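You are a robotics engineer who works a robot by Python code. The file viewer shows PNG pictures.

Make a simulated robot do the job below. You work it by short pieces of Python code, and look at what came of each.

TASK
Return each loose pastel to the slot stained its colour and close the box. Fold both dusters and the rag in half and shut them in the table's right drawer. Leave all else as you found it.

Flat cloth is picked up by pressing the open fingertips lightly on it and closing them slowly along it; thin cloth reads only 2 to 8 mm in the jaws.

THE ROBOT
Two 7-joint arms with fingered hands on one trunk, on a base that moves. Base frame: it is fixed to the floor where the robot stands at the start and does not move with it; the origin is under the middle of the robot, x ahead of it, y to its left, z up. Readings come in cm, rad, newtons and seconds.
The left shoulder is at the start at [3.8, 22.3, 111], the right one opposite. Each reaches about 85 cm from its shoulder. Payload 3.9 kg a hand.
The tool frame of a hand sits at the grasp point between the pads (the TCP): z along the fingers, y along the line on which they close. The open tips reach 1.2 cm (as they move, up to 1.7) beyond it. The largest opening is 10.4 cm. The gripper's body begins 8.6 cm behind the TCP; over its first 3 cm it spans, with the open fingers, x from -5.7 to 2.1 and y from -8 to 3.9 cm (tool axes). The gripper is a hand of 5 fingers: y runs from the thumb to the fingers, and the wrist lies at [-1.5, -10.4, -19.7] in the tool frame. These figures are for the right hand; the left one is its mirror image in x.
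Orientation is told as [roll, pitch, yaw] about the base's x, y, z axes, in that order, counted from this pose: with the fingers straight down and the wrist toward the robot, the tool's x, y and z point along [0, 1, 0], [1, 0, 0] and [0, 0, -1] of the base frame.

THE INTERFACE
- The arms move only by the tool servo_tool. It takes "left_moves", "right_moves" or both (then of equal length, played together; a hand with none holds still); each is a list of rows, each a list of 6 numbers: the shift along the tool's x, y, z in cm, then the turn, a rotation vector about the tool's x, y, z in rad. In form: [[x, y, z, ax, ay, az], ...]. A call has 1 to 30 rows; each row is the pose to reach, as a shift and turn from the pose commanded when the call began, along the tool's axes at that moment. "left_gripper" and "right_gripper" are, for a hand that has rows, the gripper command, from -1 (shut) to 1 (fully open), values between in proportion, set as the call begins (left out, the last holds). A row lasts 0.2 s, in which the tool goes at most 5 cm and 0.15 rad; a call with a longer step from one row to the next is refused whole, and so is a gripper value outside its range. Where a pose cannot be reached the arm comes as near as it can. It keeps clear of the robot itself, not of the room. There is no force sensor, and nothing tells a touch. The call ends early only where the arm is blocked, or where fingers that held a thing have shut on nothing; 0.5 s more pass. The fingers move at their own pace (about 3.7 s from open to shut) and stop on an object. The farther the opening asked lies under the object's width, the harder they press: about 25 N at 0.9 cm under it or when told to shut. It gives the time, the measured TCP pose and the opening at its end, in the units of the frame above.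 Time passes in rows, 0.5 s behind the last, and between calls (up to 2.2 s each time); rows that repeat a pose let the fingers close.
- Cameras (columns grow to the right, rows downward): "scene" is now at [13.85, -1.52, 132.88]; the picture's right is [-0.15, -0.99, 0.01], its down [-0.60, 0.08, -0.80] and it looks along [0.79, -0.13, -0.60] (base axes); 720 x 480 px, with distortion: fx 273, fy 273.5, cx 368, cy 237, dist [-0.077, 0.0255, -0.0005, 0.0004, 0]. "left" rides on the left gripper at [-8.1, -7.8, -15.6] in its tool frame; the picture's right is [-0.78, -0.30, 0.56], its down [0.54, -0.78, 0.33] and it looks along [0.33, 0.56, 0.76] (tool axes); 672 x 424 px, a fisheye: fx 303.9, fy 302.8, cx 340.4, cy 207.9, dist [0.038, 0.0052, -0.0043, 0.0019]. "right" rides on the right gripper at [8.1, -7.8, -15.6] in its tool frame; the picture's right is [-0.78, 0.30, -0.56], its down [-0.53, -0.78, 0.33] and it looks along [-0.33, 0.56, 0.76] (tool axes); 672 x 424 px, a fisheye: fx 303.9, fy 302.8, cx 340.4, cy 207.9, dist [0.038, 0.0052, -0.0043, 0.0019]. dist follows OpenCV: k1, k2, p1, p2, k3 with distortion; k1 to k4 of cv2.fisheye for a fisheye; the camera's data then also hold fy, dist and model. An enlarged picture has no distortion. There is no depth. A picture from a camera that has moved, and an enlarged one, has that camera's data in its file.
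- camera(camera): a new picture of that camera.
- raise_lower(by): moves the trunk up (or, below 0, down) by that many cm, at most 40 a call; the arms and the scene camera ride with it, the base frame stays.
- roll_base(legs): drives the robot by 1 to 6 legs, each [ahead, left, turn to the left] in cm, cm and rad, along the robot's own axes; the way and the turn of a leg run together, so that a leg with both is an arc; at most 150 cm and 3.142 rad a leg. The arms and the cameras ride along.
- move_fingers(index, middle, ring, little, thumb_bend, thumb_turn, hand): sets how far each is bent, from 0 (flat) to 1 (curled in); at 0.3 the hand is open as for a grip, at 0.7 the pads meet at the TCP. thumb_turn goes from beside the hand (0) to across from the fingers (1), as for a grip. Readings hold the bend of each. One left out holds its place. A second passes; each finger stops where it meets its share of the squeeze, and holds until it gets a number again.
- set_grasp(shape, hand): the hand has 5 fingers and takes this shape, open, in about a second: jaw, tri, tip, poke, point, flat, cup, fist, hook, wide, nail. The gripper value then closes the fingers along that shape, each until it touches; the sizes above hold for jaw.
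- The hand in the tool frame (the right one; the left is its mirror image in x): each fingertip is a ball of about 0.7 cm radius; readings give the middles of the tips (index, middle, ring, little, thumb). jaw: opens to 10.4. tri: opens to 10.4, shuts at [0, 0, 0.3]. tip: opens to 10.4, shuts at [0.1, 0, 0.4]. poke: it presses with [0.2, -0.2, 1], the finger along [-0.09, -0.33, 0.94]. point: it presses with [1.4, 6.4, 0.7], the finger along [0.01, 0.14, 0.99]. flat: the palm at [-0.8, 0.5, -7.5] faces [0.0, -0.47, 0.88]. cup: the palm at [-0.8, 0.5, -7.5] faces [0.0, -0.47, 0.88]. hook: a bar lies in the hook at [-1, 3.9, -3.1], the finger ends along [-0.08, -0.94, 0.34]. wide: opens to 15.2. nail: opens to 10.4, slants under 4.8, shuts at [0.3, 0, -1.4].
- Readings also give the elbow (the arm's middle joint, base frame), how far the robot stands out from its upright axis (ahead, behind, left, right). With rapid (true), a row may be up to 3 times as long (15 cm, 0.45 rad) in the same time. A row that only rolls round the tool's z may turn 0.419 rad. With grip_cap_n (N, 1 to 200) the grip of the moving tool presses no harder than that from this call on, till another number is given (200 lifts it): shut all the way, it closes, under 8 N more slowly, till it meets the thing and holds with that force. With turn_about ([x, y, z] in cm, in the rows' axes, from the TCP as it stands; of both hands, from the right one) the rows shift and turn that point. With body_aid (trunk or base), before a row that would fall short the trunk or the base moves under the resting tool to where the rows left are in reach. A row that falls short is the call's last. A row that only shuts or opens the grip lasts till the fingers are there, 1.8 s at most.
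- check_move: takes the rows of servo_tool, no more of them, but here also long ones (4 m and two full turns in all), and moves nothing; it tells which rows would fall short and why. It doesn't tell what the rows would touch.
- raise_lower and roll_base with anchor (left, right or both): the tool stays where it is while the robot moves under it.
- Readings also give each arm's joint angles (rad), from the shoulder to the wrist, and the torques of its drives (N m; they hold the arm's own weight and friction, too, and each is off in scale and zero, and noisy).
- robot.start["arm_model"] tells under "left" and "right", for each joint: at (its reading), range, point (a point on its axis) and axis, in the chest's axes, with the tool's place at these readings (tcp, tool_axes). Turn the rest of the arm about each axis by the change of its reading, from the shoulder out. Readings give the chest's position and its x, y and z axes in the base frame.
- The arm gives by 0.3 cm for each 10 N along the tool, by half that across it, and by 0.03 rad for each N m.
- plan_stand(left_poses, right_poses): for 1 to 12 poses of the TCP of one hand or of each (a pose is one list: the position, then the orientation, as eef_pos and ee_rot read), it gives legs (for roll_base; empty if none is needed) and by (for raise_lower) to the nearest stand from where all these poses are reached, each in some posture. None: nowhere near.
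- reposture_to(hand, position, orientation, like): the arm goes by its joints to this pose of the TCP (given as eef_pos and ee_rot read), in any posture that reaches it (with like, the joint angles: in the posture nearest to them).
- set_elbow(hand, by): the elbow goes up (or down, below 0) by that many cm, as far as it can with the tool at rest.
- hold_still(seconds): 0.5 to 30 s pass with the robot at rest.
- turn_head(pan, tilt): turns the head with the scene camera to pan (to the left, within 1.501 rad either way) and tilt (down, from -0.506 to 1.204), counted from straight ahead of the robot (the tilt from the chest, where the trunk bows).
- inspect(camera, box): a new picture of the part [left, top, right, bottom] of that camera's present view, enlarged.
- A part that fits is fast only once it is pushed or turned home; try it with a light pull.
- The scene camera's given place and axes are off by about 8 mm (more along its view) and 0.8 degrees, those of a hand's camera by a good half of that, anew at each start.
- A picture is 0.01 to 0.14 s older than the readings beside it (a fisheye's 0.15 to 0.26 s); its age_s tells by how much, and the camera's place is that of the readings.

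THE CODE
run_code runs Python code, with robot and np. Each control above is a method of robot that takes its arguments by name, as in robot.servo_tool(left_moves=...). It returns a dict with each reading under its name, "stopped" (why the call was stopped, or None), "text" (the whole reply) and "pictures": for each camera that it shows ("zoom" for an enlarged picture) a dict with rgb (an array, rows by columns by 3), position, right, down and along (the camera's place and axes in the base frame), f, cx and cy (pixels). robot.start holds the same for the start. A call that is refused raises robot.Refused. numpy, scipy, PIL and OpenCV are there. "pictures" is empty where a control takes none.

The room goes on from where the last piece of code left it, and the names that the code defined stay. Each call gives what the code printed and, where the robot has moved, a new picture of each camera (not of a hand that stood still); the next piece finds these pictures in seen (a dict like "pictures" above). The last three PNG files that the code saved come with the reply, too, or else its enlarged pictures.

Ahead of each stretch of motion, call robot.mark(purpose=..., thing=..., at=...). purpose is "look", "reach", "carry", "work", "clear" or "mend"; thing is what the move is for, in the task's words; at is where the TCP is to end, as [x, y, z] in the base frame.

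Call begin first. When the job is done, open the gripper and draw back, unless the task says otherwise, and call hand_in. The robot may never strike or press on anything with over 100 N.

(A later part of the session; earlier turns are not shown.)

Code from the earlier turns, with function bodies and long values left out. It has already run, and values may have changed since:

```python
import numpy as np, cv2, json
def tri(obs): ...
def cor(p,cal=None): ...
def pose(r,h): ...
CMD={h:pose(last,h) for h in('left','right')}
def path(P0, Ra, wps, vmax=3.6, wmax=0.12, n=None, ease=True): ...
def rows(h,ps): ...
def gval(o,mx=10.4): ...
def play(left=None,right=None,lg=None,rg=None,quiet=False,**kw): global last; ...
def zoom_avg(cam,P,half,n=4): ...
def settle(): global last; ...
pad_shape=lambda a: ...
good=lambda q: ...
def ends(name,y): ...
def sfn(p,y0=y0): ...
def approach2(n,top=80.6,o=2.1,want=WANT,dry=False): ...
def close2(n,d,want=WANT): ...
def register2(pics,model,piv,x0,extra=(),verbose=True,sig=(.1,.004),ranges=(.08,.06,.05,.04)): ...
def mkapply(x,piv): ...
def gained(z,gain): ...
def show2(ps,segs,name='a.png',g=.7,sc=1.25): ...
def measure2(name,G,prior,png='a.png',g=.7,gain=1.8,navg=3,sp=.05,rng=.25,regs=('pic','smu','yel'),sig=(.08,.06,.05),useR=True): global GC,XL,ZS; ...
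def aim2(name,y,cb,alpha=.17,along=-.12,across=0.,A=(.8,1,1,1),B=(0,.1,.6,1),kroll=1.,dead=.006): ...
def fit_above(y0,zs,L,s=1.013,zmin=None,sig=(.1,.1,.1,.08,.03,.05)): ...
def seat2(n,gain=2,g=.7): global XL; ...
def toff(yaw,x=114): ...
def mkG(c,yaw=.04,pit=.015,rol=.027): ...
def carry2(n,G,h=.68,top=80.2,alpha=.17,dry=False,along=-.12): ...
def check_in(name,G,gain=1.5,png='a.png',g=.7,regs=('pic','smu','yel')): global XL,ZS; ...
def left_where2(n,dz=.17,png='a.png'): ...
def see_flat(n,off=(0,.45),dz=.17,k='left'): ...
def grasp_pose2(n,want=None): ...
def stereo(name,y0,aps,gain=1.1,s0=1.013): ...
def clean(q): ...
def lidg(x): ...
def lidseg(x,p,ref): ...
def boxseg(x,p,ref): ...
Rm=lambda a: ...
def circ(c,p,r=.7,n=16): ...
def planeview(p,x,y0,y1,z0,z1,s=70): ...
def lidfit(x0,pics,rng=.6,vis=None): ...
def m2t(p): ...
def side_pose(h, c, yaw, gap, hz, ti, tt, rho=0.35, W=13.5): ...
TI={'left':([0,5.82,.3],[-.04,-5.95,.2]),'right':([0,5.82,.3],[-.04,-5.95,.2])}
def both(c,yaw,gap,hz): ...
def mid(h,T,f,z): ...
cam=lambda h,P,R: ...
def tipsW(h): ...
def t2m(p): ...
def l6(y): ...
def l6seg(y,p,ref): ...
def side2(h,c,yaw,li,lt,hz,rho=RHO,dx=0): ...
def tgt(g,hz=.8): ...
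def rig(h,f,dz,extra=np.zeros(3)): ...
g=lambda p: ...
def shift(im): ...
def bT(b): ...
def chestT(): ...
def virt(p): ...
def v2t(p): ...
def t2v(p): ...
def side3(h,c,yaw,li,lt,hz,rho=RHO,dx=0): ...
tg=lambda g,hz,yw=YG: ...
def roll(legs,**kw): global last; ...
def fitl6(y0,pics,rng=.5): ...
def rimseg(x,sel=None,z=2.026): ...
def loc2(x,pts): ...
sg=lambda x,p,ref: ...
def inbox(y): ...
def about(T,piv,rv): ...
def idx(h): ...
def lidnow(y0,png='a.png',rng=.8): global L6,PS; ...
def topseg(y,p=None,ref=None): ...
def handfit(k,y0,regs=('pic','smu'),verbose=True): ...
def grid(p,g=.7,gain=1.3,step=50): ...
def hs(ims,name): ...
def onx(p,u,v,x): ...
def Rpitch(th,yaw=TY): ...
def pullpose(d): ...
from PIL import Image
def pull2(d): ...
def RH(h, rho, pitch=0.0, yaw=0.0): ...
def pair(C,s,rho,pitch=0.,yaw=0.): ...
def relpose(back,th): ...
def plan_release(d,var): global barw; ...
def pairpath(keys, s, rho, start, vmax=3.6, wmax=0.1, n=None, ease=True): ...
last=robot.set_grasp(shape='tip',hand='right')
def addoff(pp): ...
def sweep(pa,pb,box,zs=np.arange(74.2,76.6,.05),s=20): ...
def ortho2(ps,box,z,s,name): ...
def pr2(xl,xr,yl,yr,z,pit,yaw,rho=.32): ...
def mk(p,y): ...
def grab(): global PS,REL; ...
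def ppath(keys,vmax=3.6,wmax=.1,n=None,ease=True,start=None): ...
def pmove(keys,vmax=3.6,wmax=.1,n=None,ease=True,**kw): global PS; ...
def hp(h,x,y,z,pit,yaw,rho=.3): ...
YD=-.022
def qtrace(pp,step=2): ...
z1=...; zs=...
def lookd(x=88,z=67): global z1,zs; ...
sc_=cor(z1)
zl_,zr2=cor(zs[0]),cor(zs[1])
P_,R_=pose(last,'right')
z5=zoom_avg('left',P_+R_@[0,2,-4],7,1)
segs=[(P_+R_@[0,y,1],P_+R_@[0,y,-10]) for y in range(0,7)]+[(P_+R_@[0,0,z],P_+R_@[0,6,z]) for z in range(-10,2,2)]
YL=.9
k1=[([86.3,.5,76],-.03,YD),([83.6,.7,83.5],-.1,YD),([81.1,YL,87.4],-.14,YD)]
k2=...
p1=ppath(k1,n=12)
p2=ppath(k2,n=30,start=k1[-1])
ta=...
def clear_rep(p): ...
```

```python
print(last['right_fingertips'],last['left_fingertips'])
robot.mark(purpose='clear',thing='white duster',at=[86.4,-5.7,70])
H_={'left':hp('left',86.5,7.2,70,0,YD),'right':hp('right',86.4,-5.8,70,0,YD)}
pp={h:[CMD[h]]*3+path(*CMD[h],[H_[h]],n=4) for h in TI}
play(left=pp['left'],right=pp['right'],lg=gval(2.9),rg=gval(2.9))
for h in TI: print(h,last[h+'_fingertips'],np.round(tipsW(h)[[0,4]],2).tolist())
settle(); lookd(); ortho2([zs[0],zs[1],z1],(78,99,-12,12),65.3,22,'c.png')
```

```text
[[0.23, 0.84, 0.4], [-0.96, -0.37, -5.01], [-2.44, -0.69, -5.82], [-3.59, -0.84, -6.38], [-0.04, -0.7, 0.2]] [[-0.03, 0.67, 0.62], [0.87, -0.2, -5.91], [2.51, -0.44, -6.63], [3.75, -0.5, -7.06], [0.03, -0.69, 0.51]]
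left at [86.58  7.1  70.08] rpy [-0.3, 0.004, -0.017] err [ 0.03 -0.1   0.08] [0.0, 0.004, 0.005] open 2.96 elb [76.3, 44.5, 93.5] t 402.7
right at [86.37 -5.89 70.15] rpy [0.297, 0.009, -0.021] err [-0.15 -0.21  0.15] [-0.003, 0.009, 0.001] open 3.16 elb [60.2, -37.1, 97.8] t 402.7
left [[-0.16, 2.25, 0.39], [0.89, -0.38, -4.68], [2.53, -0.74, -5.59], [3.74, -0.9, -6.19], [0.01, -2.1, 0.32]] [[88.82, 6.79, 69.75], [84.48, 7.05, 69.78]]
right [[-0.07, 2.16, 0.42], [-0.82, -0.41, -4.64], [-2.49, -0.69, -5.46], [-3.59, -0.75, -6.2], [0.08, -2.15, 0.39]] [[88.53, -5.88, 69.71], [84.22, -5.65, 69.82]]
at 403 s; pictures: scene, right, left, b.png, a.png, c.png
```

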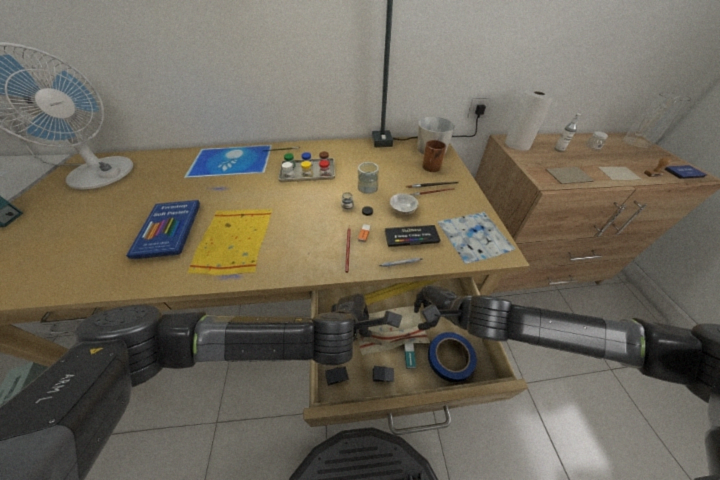

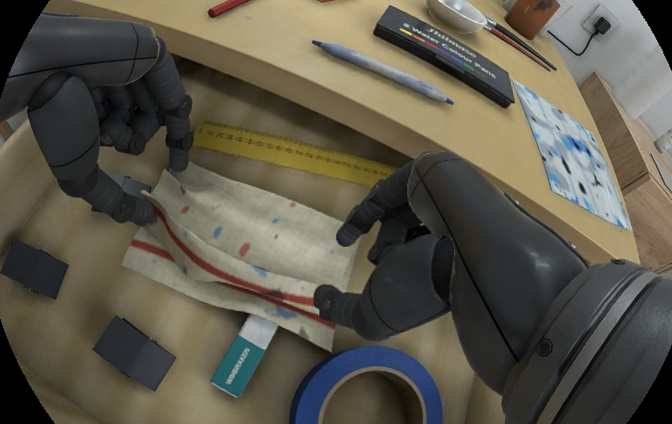

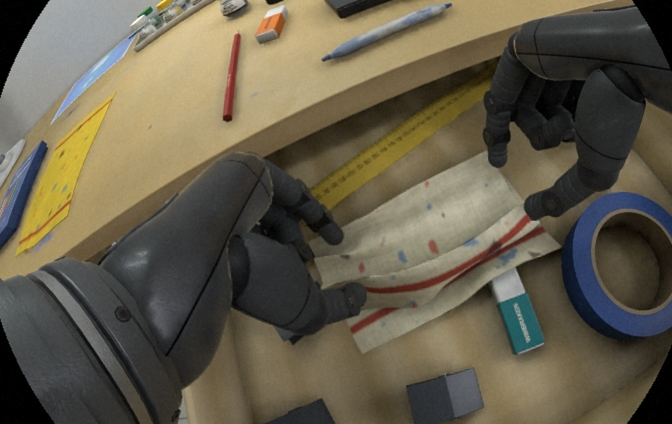

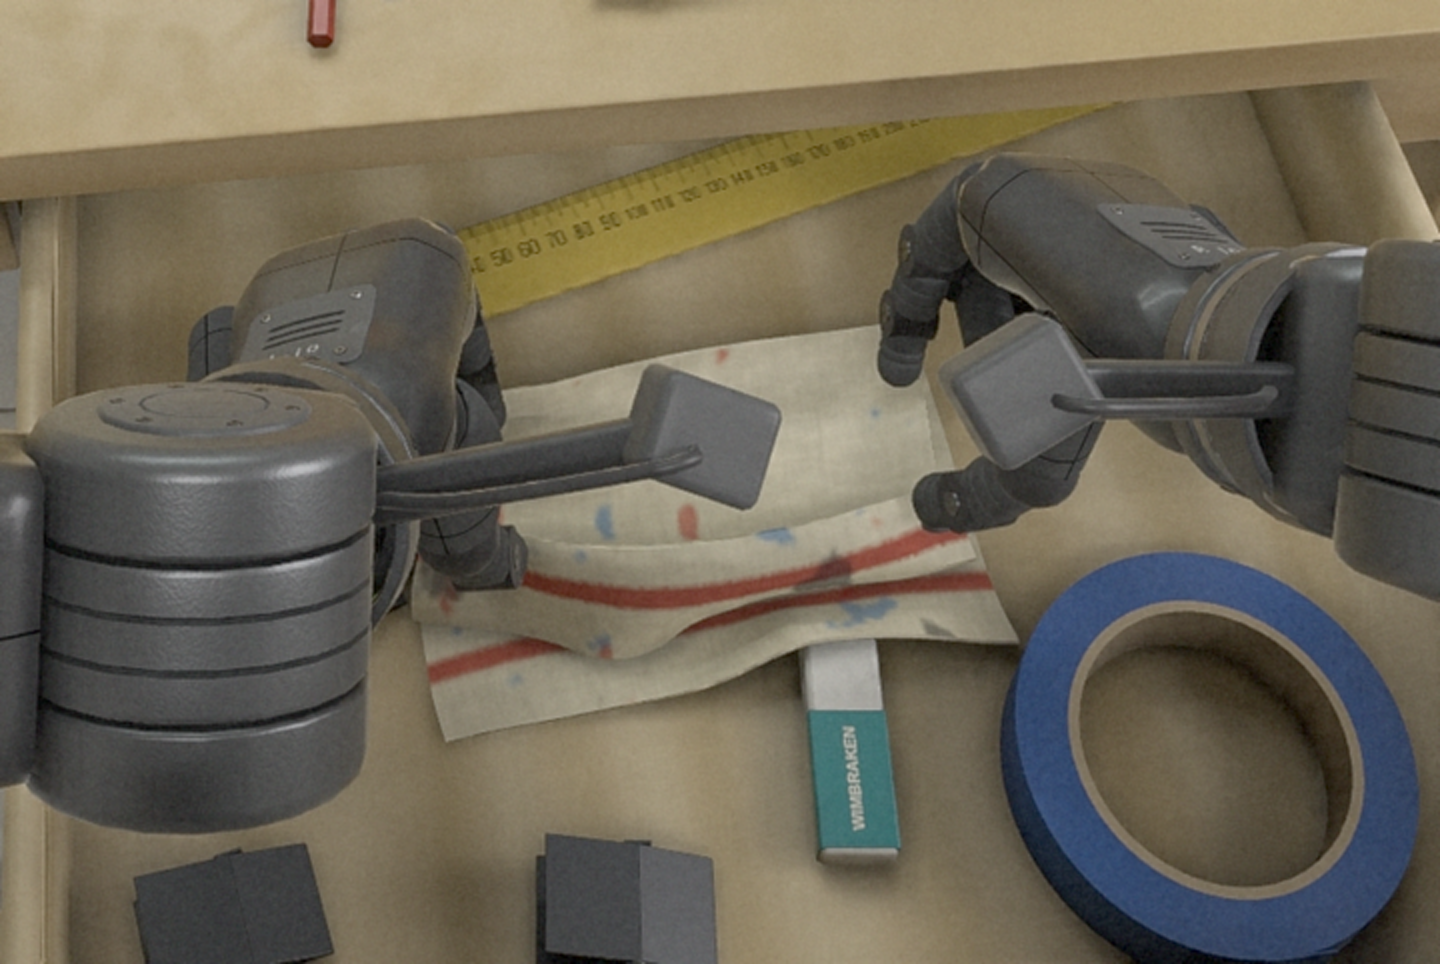

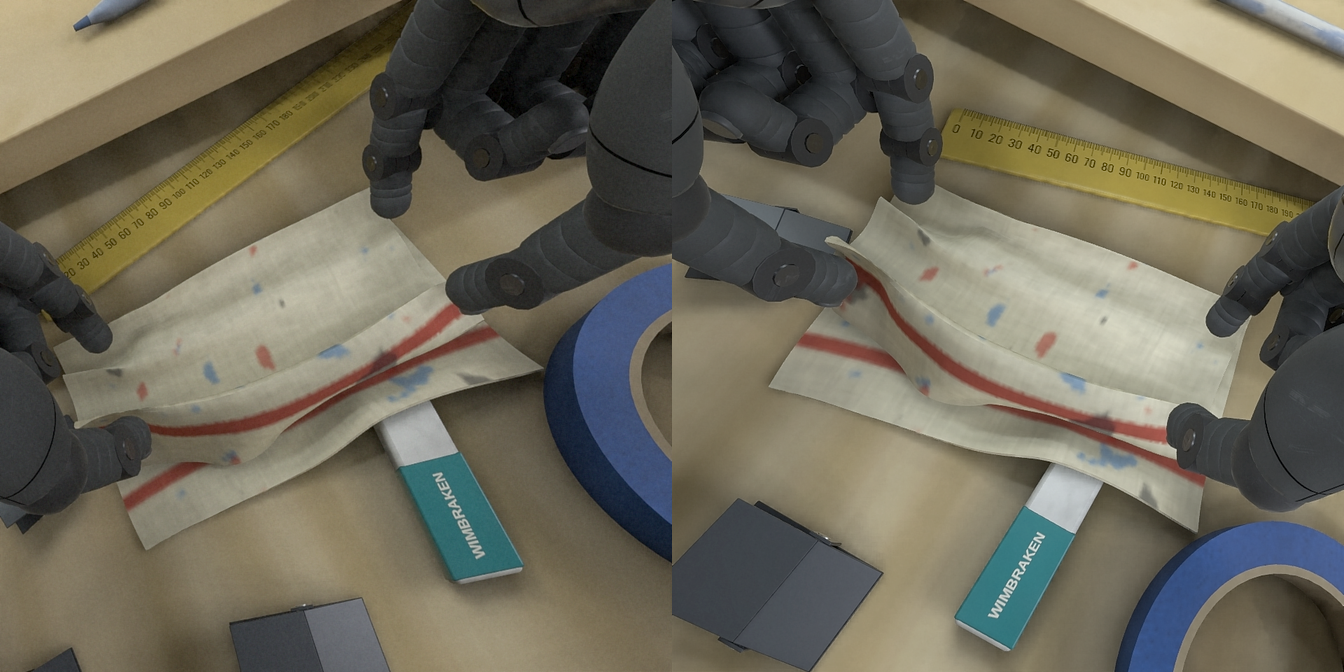

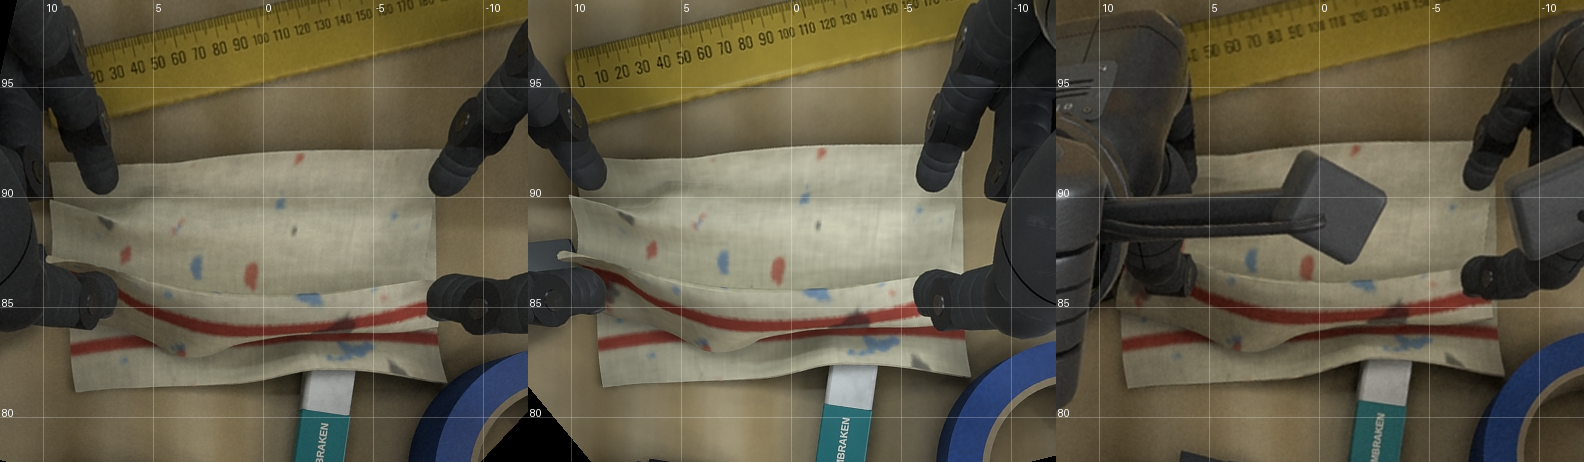

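```python
robot.mark(purpose='work',thing='white duster',at=[87.25,-5.8,66.25])
W_={h:[hp(h,85.1,y,69.3,0,YD),hp(h,85.2,y,67.6,0,YD),hp(h,86.7,y,66.9,-.005,YD),hp(h,87.25,y,66.2,-.01,YD)] for h,y in (('left',6.7),('right',-5.8))}
pp={h:path(*CMD[h],W_[h],n=10) for h in TI}
play(left=pp['left'],right=pp['right'])
for h in TI: print(h,last[h+'_fingertips'],np.round(tipsW(h)[[0,4]],2).tolist())
lookd(); ortho2([zs[0],zs[1],z1],(78,99,-12,12),65.3,22,'c.png')
```

```text
left at [87.31  6.68 66.22] rpy [-0.297, 0.014, -0.017] err [ 0.01 -0.02  0.02] [0.003, 0.004, 0.005] open 2.96 elb [75.7, 43.5, 92.2] t 405.5
right at [87.24 -5.86 66.33] rpy [0.299, 0.012, -0.021] err [-0.13 -0.18  0.13] [-0.001, 0.002, 0.001] open 3.16 elb [60.5, -35.9, 95.9] t 405.5
left [[-0.16, 2.25, 0.39], [0.89, -0.38, -4.68], [2.53, -0.74, -5.59], [3.74, -0.9, -6.19], [0.01, -2.1, 0.32]] [[89.55, 6.37, 65.86], [85.2, 6.63, 65.94]]
right [[-0.07, 2.16, 0.42], [-0.82, -0.41, -4.64], [-2.49, -0.69, -5.46], [-3.59, -0.75, -6.2], [0.08, -2.15, 0.39]] [[89.4, -5.85, 65.88], [85.09, -5.62, 66.01]]
at 406 s; pictures: scene, right, left, b.png, a.png, c.png
```

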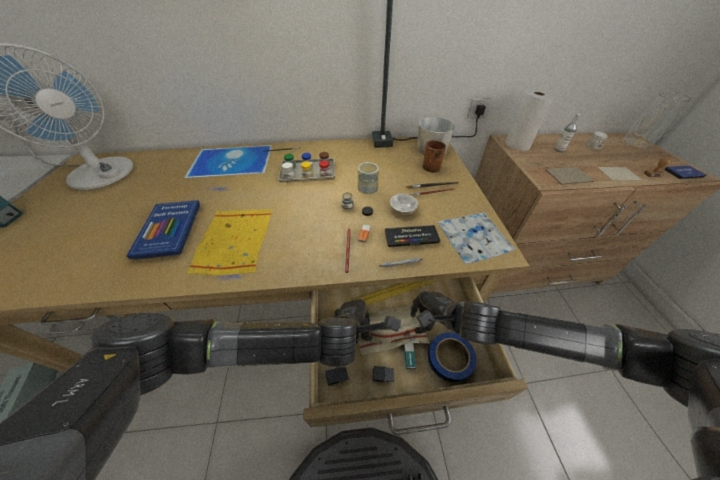

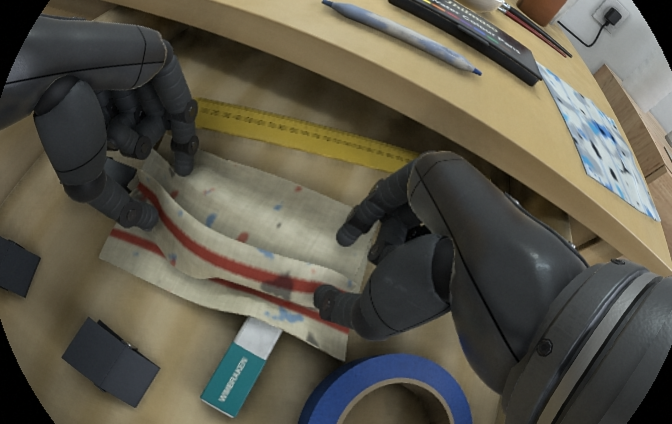

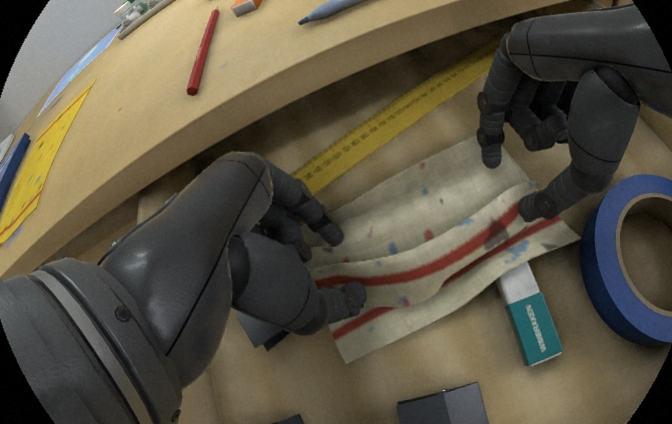

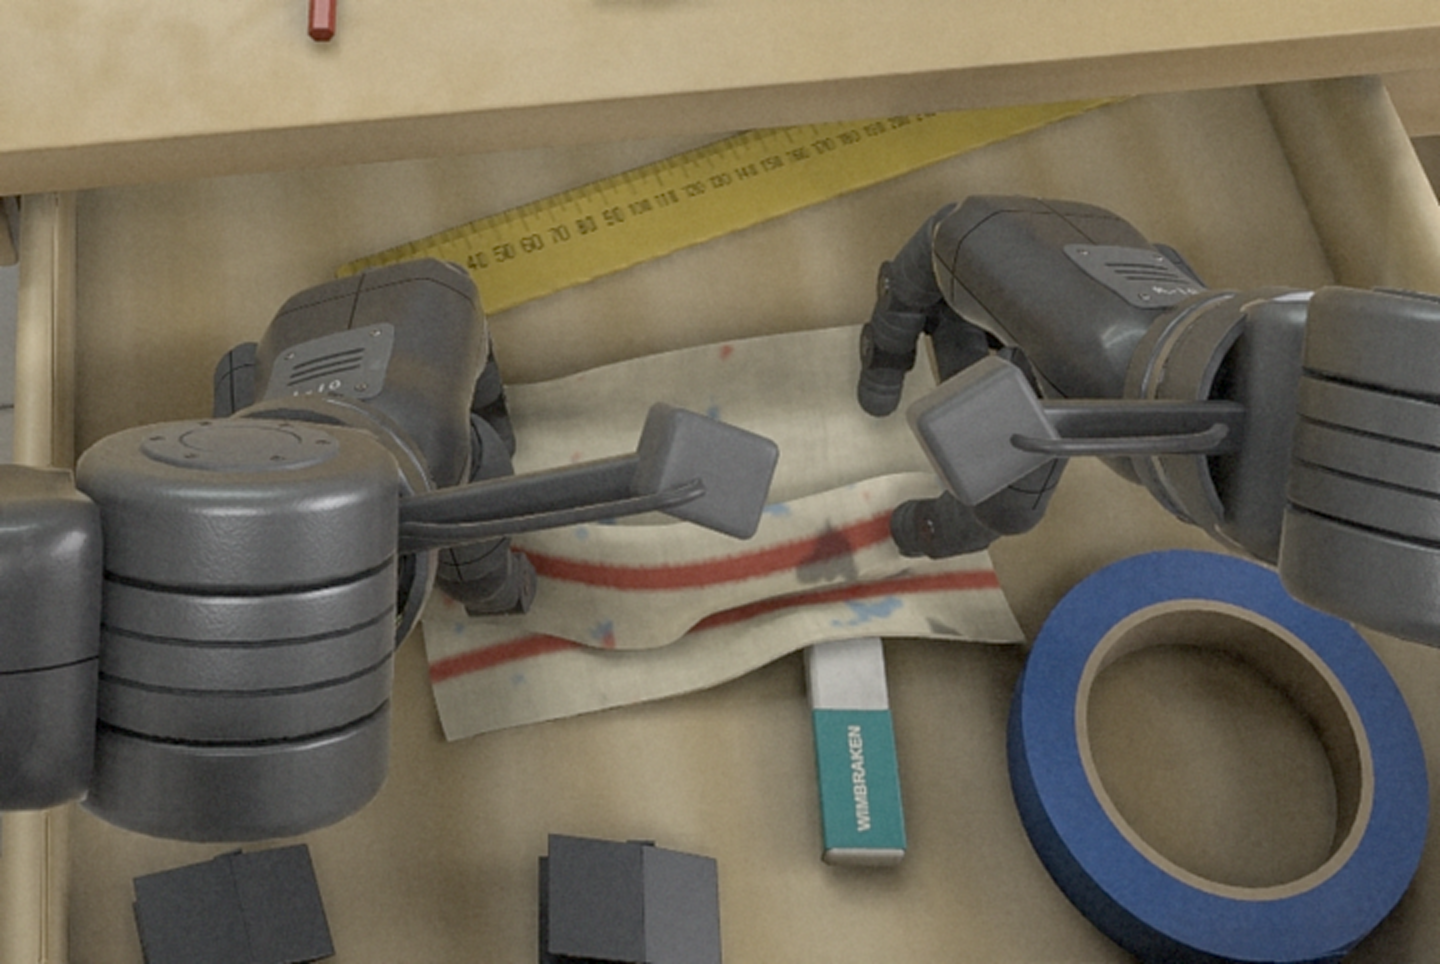

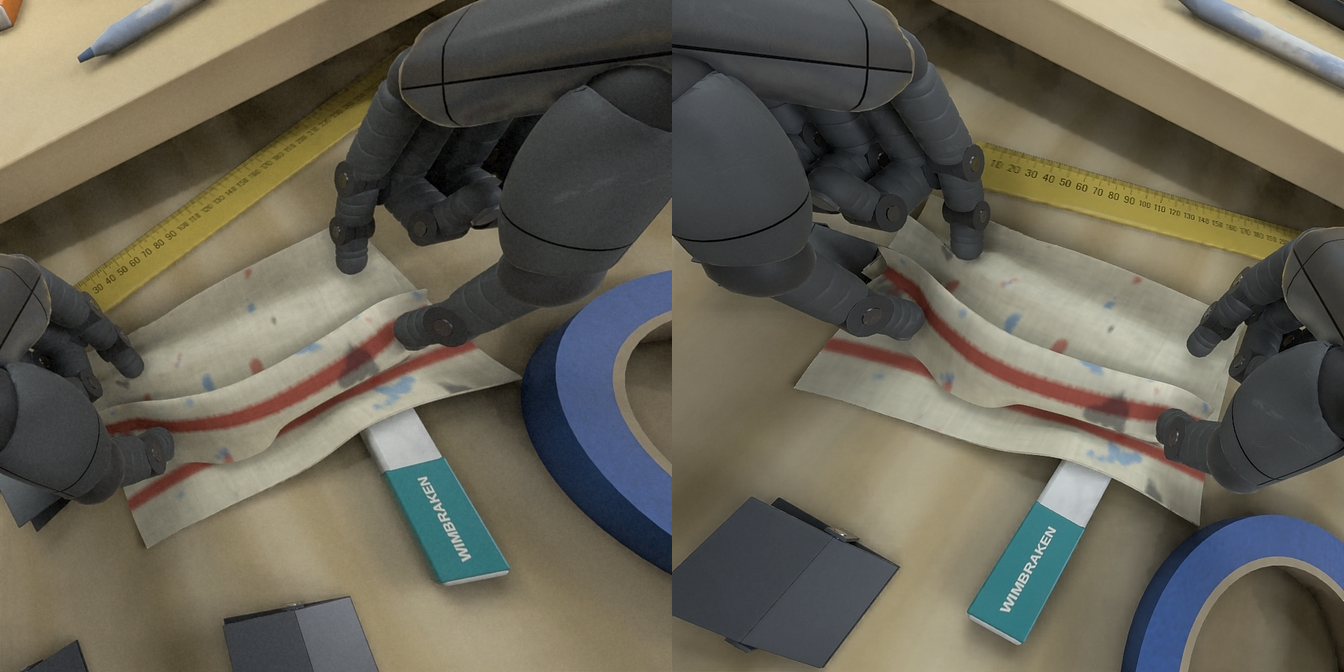

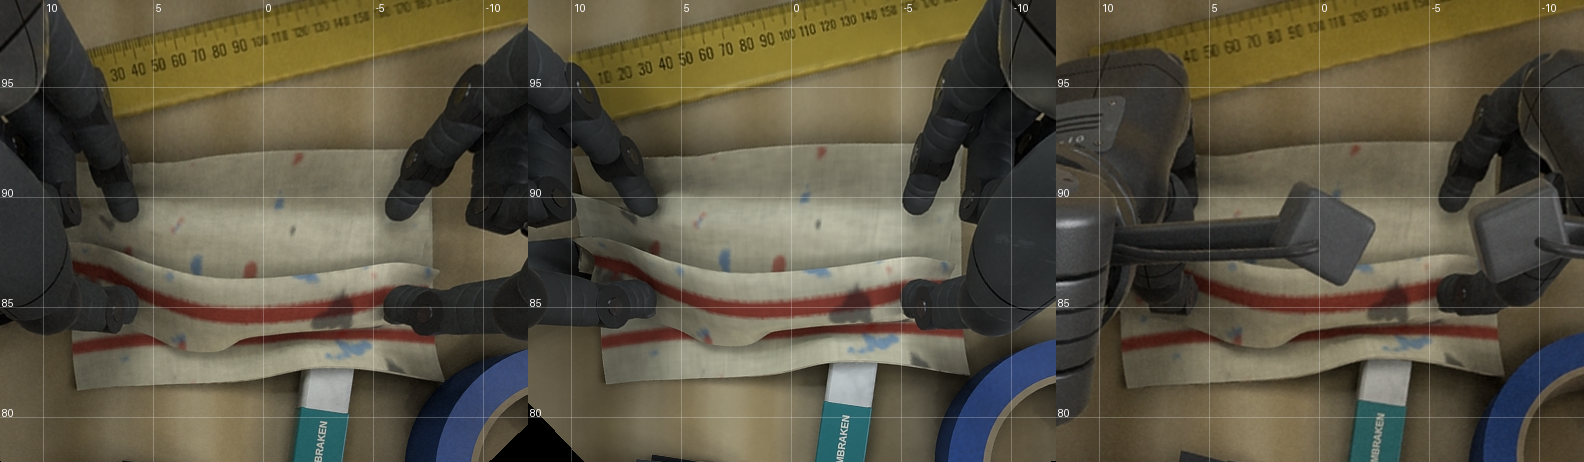

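```python
A_={h:hp(h,87.25,y,65.8,-.01,YD) for h,y in (('left',6.7),('right',-5.8))}
play(left=[A_['left']],right=[A_['right']])
zc={h:pose(last,h)[0][2] for h in TI}; ez={h:zc[h]-65.8-(.02 if h=='left' else .13) for h in TI}; print(zc,ez)
for h in TI: print(h,last[h+'_fingertips'],np.round(tipsW(h)[[0,4]],2).tolist())
if min(ez.values())>.06:
    pp={}
    for h in TI:
        z0=65.8+ez[h]-.2
        a=(np.r_[A_[h][0][:2],z0],A_[h][1]); b=(np.r_[A_[h][0][:2]+[-.3,0],z0-.06],A_[h][1])
        pp[h]=[a]+path(*a,[b],n=8,ease=False)
    play(left=pp['left'],right=pp['right'],lg=gval(7.4),rg=gval(7.4))
    for h in TI: print(h,last[h+'_fingertips'],np.round(tipsW(h)[[0,4]],2).tolist())
lookd(); ortho2([zs[0],zs[1],z1],(78,99,-12,12),65.1,22,'c.png')
```

```text
left at [87.32  6.62 65.85] rpy [-0.297, 0.014, -0.017] err [ 0.02 -0.08  0.05] [0.003, 0.004, 0.005] open 2.96 elb [75.6, 43.4, 91.9] t 406.3
right at [87.14 -5.9  65.94] rpy [0.299, 0.012, -0.021] err [-0.23 -0.22  0.14] [-0.001, 0.002, 0.001] open 3.2 elb [60.8, -35.9, 96.1] t 406.3
{'left': np.float64(65.85), 'right': np.float64(65.94)} {'left': np.float64(0.029999999999997157), 'right': np.float64(0.010000000000000564)}
left [[-0.16, 2.25, 0.39], [0.89, -0.38, -4.68], [2.53, -0.74, -5.59], [3.74, -0.9, -6.19], [0.01, -2.1, 0.32]] [[89.56, 6.31, 65.49], [85.21, 6.57, 65.57]]
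right [[-0.07, 2.16, 0.42], [-0.82, -0.41, -4.64], [-2.49, -0.69, -5.46], [-3.59, -0.75, -6.2], [0.08, -2.15, 0.39]] [[89.3, -5.89, 65.49], [84.99, -5.66, 65.62]]
at 406 s; pictures: scene, right, left, b.png, a.png, c.png
```

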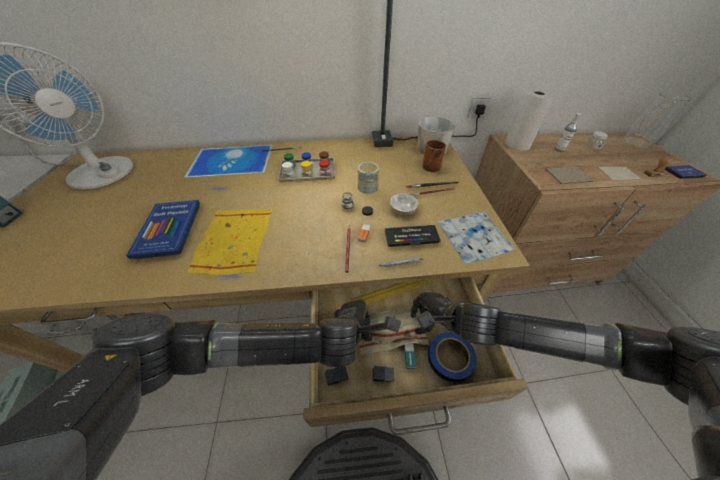

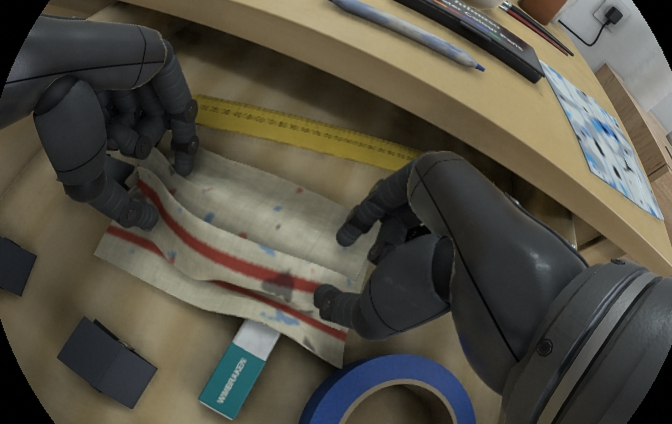

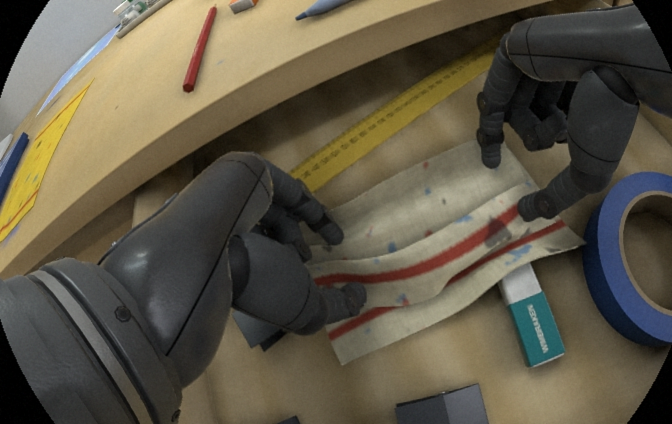

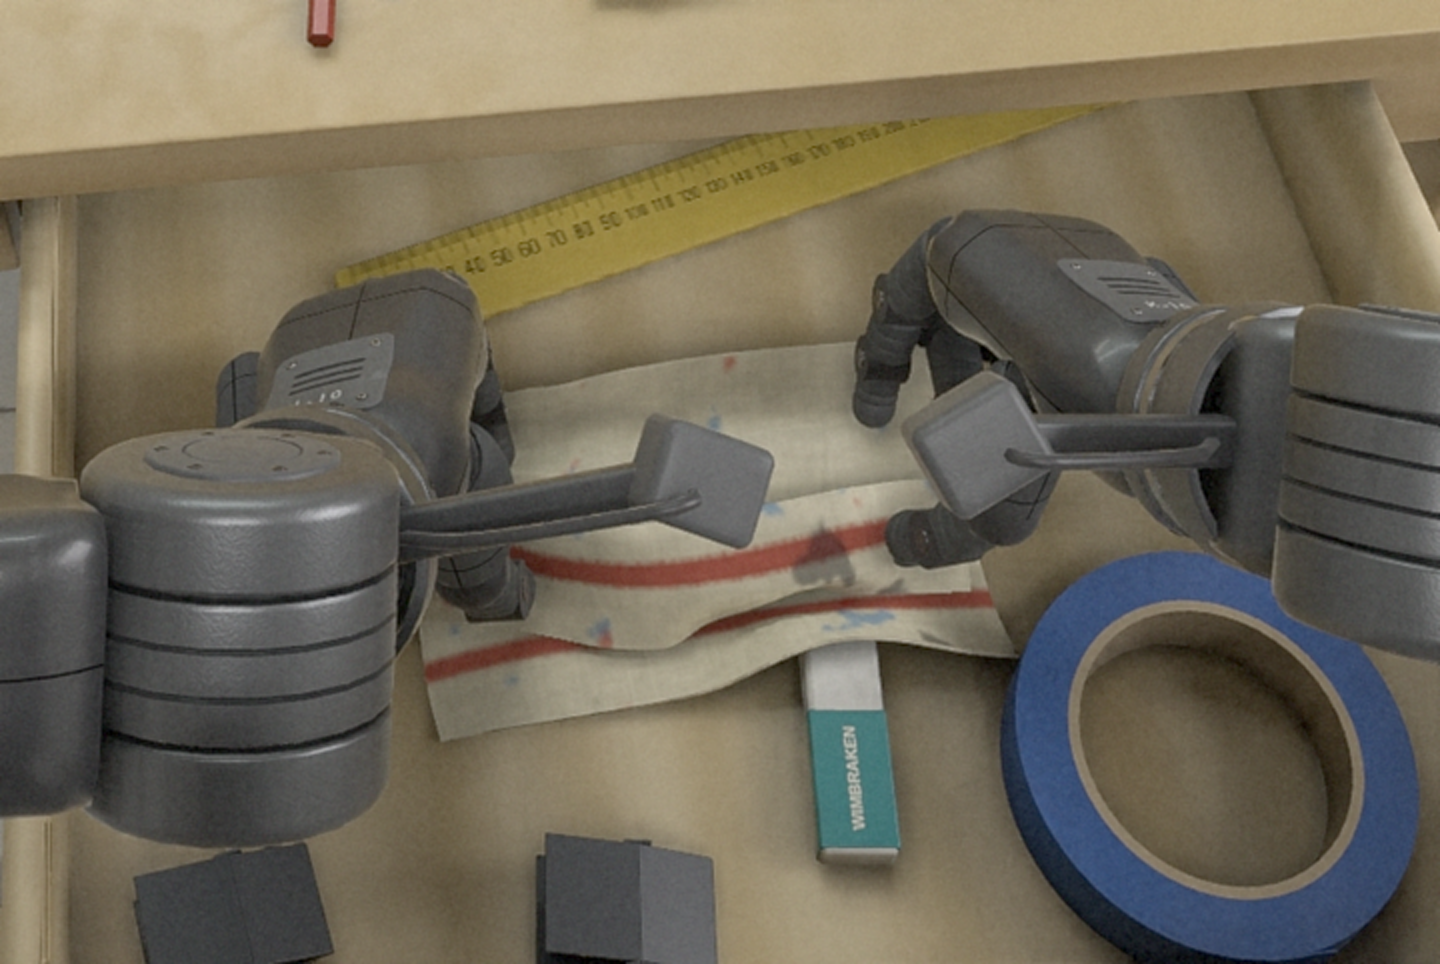

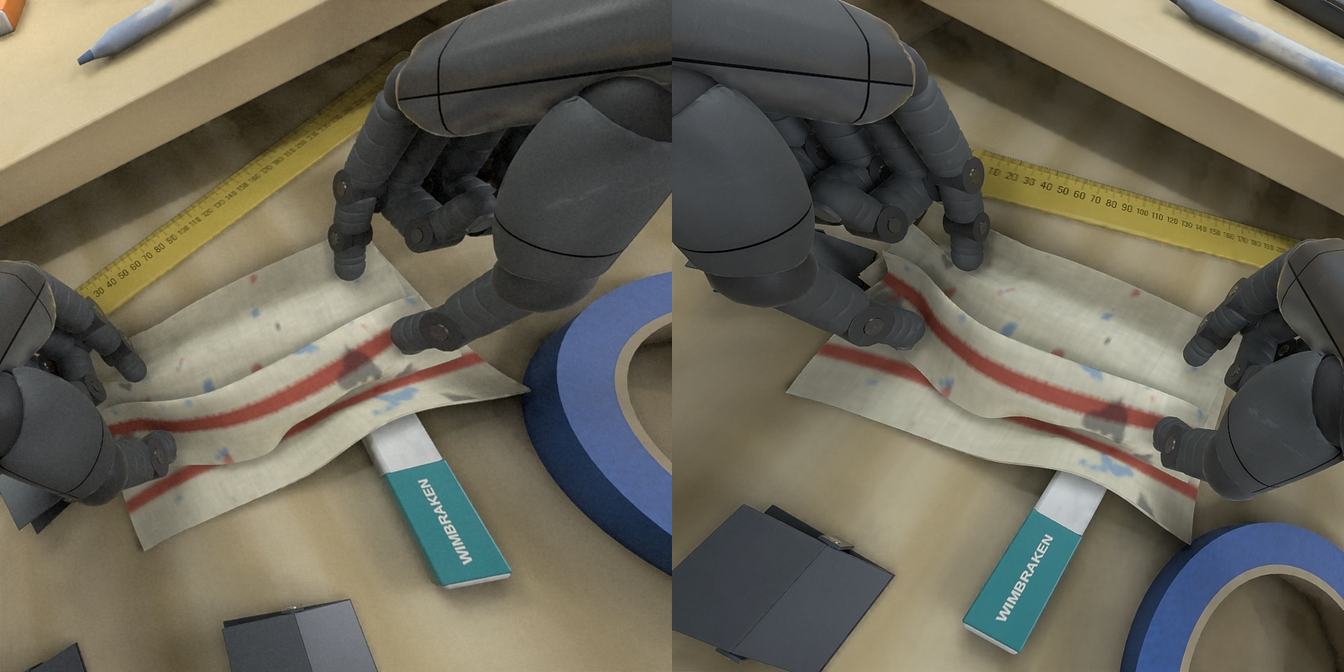

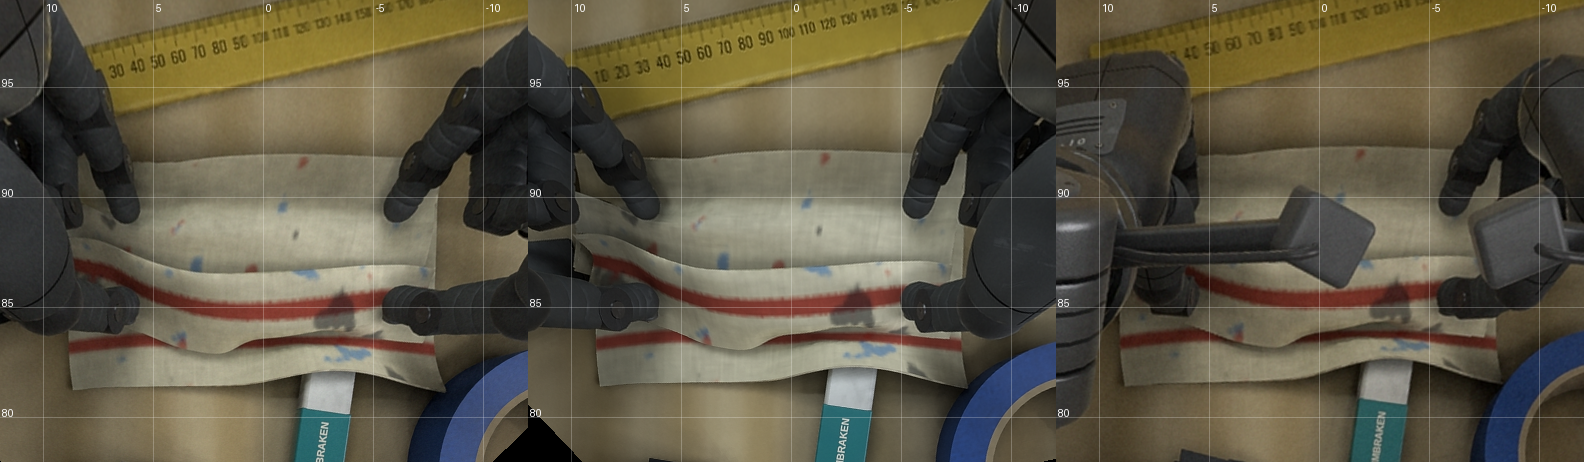

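```python
pp={}
for h in TI:
    z0=65.58 if h=='left' else 65.5
    a=(np.r_[A_[h][0][:2],z0],A_[h][1]); b=(np.r_[A_[h][0][:2]+[-.1,0],z0-.06],A_[h][1])
    pp[h]=[a]+path(*a,[b],n=8,ease=False)
play(left=pp['left'],right=pp['right'],lg=gval(7.5),rg=gval(7.5))
for h in TI: print(h,last[h+'_fingertips'],np.round(tipsW(h)[[0,4]],2).tolist())
lookd(); ortho2([zs[0],zs[1],z1],(78,99,-12,12),64.9,22,'c.png')
```

```text
left at [87.24  6.65 65.61] rpy [-0.297, 0.014, -0.017] err [ 0.04 -0.05  0.09] [0.003, 0.004, 0.005] open 7.51 elb [75.8, 43.4, 92.1] t 408.5
right at [87.12 -5.9  65.65] rpy [0.299, 0.012, -0.021] err [-0.15 -0.22  0.21] [-0.001, 0.002, 0.001] open 7.28 elb [60.8, -35.9, 95.9] t 408.5
left [[-0.08, 4.55, 0.38], [0.89, -0.38, -4.68], [2.53, -0.74, -5.59], [3.74, -0.9, -6.19], [0.03, -4.64, 0.36]] [[91.78, 6.39, 65.21], [82.59, 6.65, 65.32]]
right [[0.0, 4.43, 0.41], [-0.82, -0.41, -4.64], [-2.49, -0.69, -5.46], [-3.59, -0.75, -6.2], [-0.02, -4.55, 0.25]] [[91.55, -5.87, 65.21], [82.57, -5.75, 65.46]]
at 409 s; pictures: scene, right, left, b.png, a.png, c.png
```

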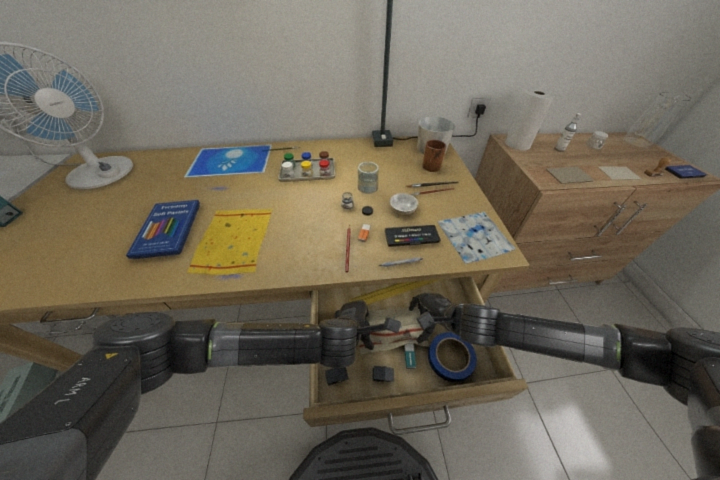

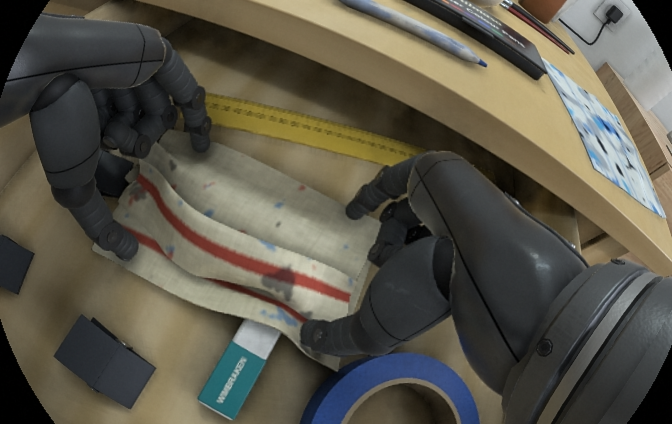

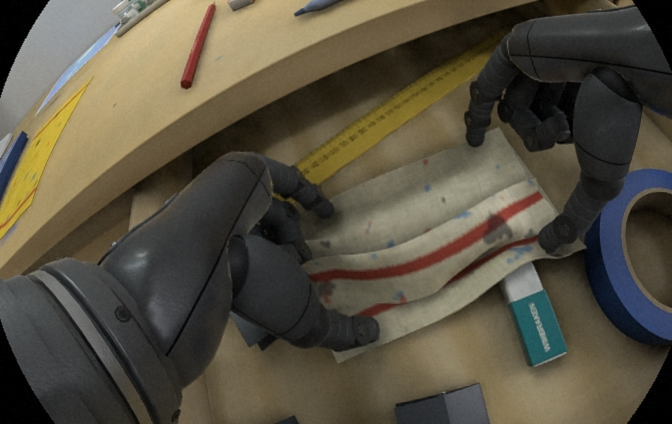

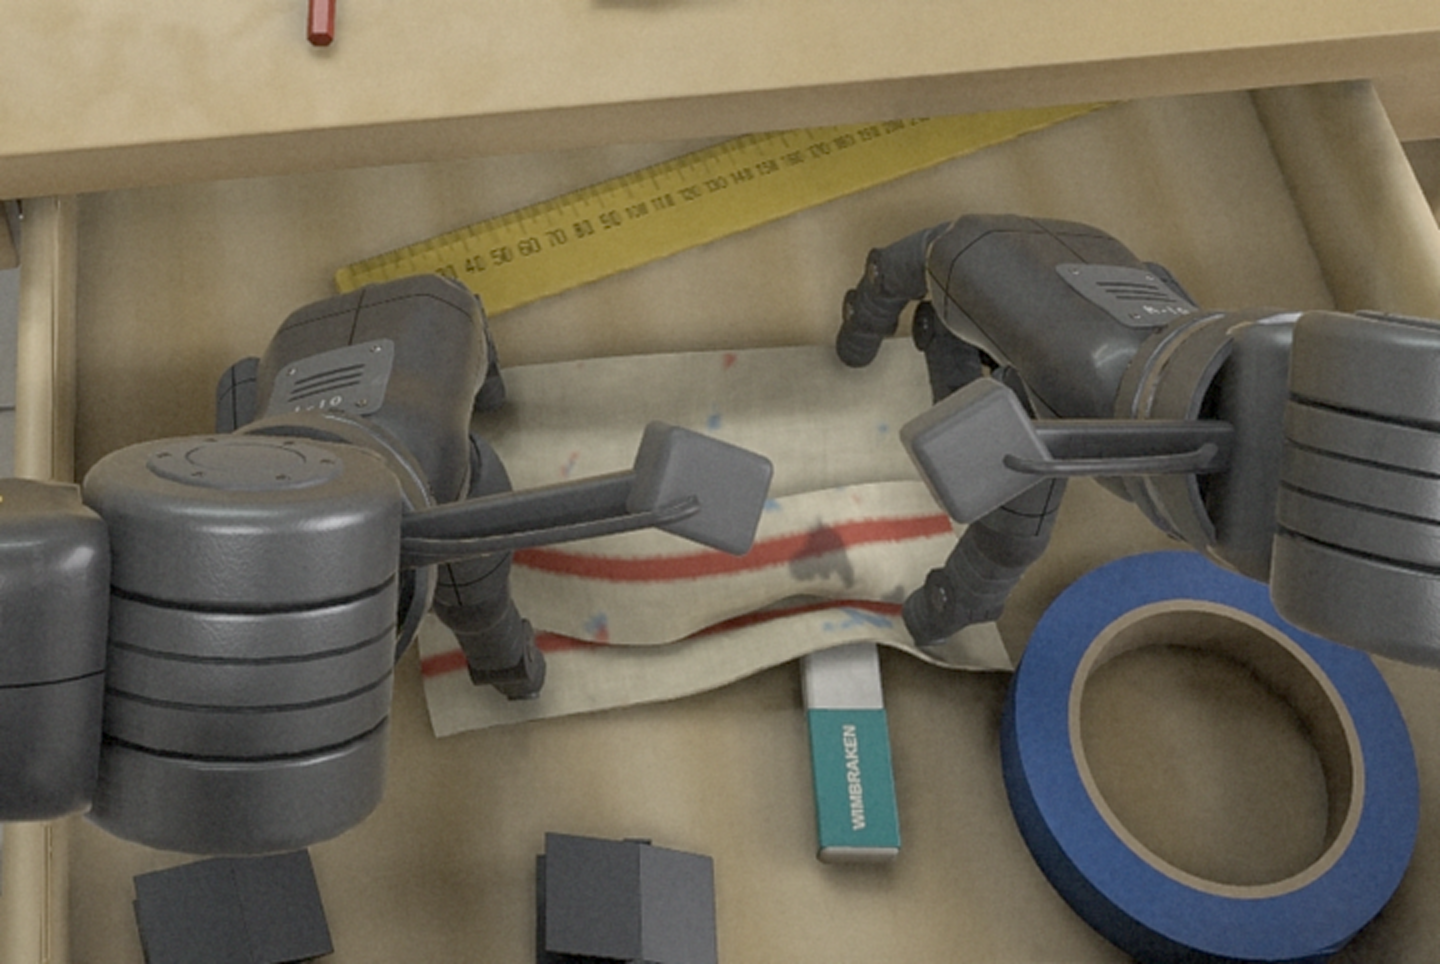

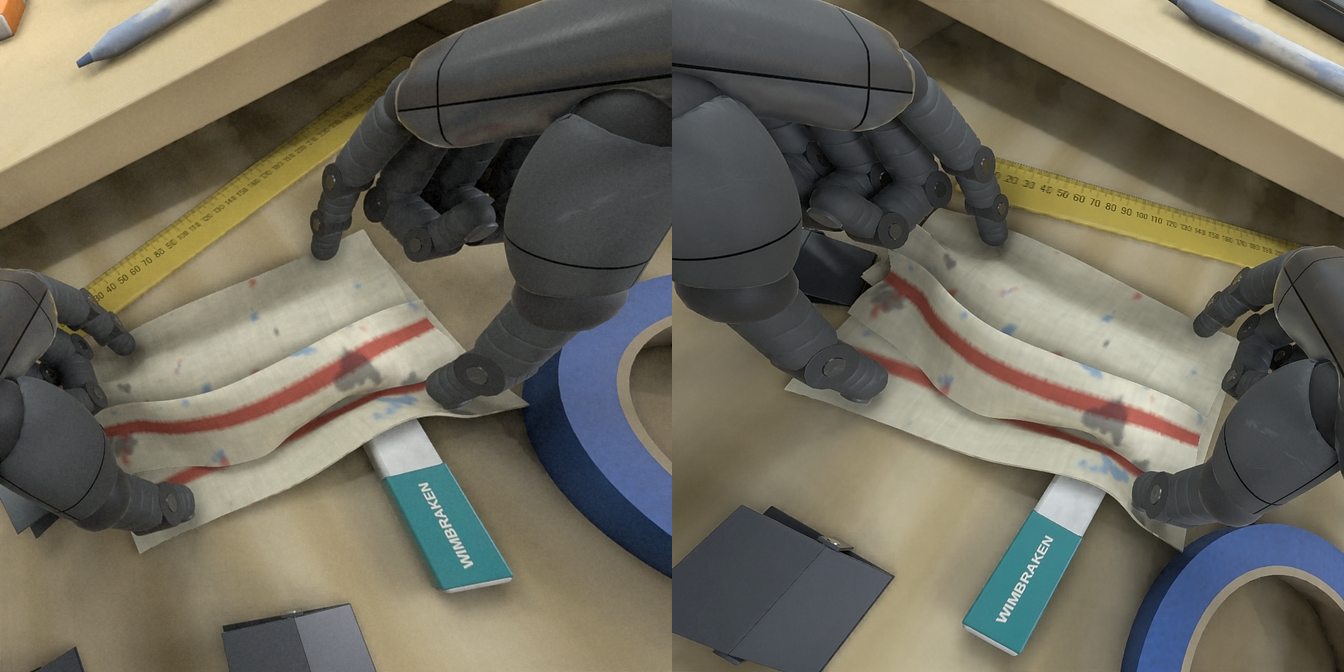

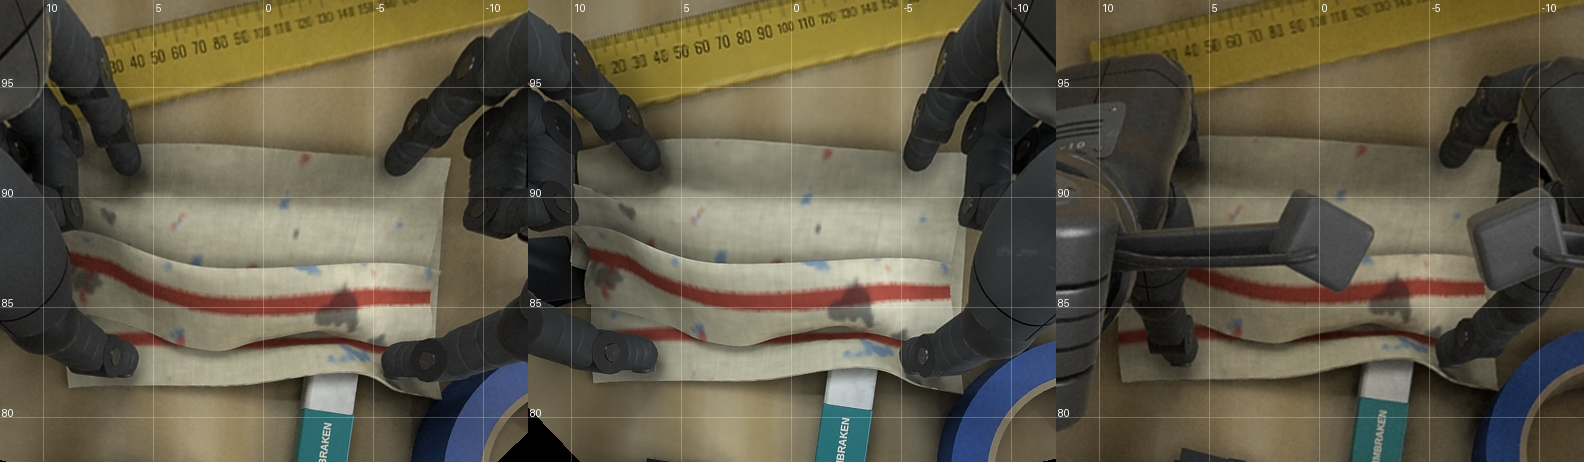

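```python
robot.mark(purpose='mend',thing='white duster',at=[86.8,-5.9,65.3])
B_={'left':hp('left',87.1,6.5,65.33,-.008,YD),'right':hp('right',86.85,-5.9,65.25,-.008,YD)}
pp={h:[(CMD[h][0]+[0,0,1.2],CMD[h][1]),(CMD[h][0]+[0,0,2.1],CMD[h][1])]+path(CMD[h][0]+[0,0,2.1],CMD[h][1],[(B_[h][0]+[0,0,2.2],B_[h][1])],n=5,ease=False)+path(B_[h][0]+[0,0,2.2],B_[h][1],[B_[h]],n=4) for h in TI}
play(left=pp['left'],right=pp['right'],lg=gval(2.7),rg=gval(2.7))
for h in TI: print(h,last[h+'_fingertips'],np.round(tipsW(h)[[0,4]],2).tolist())
lookd(); ortho2([zs[0],zs[1],z1],(78,99,-12,12),64.8,22,'c.png')
```

```text
left at [87.14  6.35 65.45] rpy [-0.298, 0.014, -0.017] err [-0.01 -0.15  0.12] [0.002, 0.006, 0.005] open 2.58 elb [75.7, 43.1, 92.0] t 411.2
right at [86.77 -5.93 65.47] rpy [0.3, 0.012, -0.021] err [-0.2  -0.15  0.22] [0.0, 0.004, 0.001] open 2.58 elb [60.4, -35.9, 95.7] t 411.2
left [[-0.02, 1.95, 0.38], [0.89, -0.38, -4.68], [2.53, -0.72, -5.53], [3.58, -0.79, -6.14], [0.0, -2.06, 0.35]] [[89.08, 6.19, 65.07], [85.07, 6.28, 65.14]]
right [[0.06, 2.01, 0.37], [-0.92, -0.42, -4.7], [-2.49, -0.69, -5.46], [-3.59, -0.75, -6.2], [-0.02, -2.16, 0.34]] [[88.78, -5.81, 65.11], [84.61, -5.8, 65.17]]
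at 411 s; pictures: scene, right, left, b.png, a.png, c.png
```

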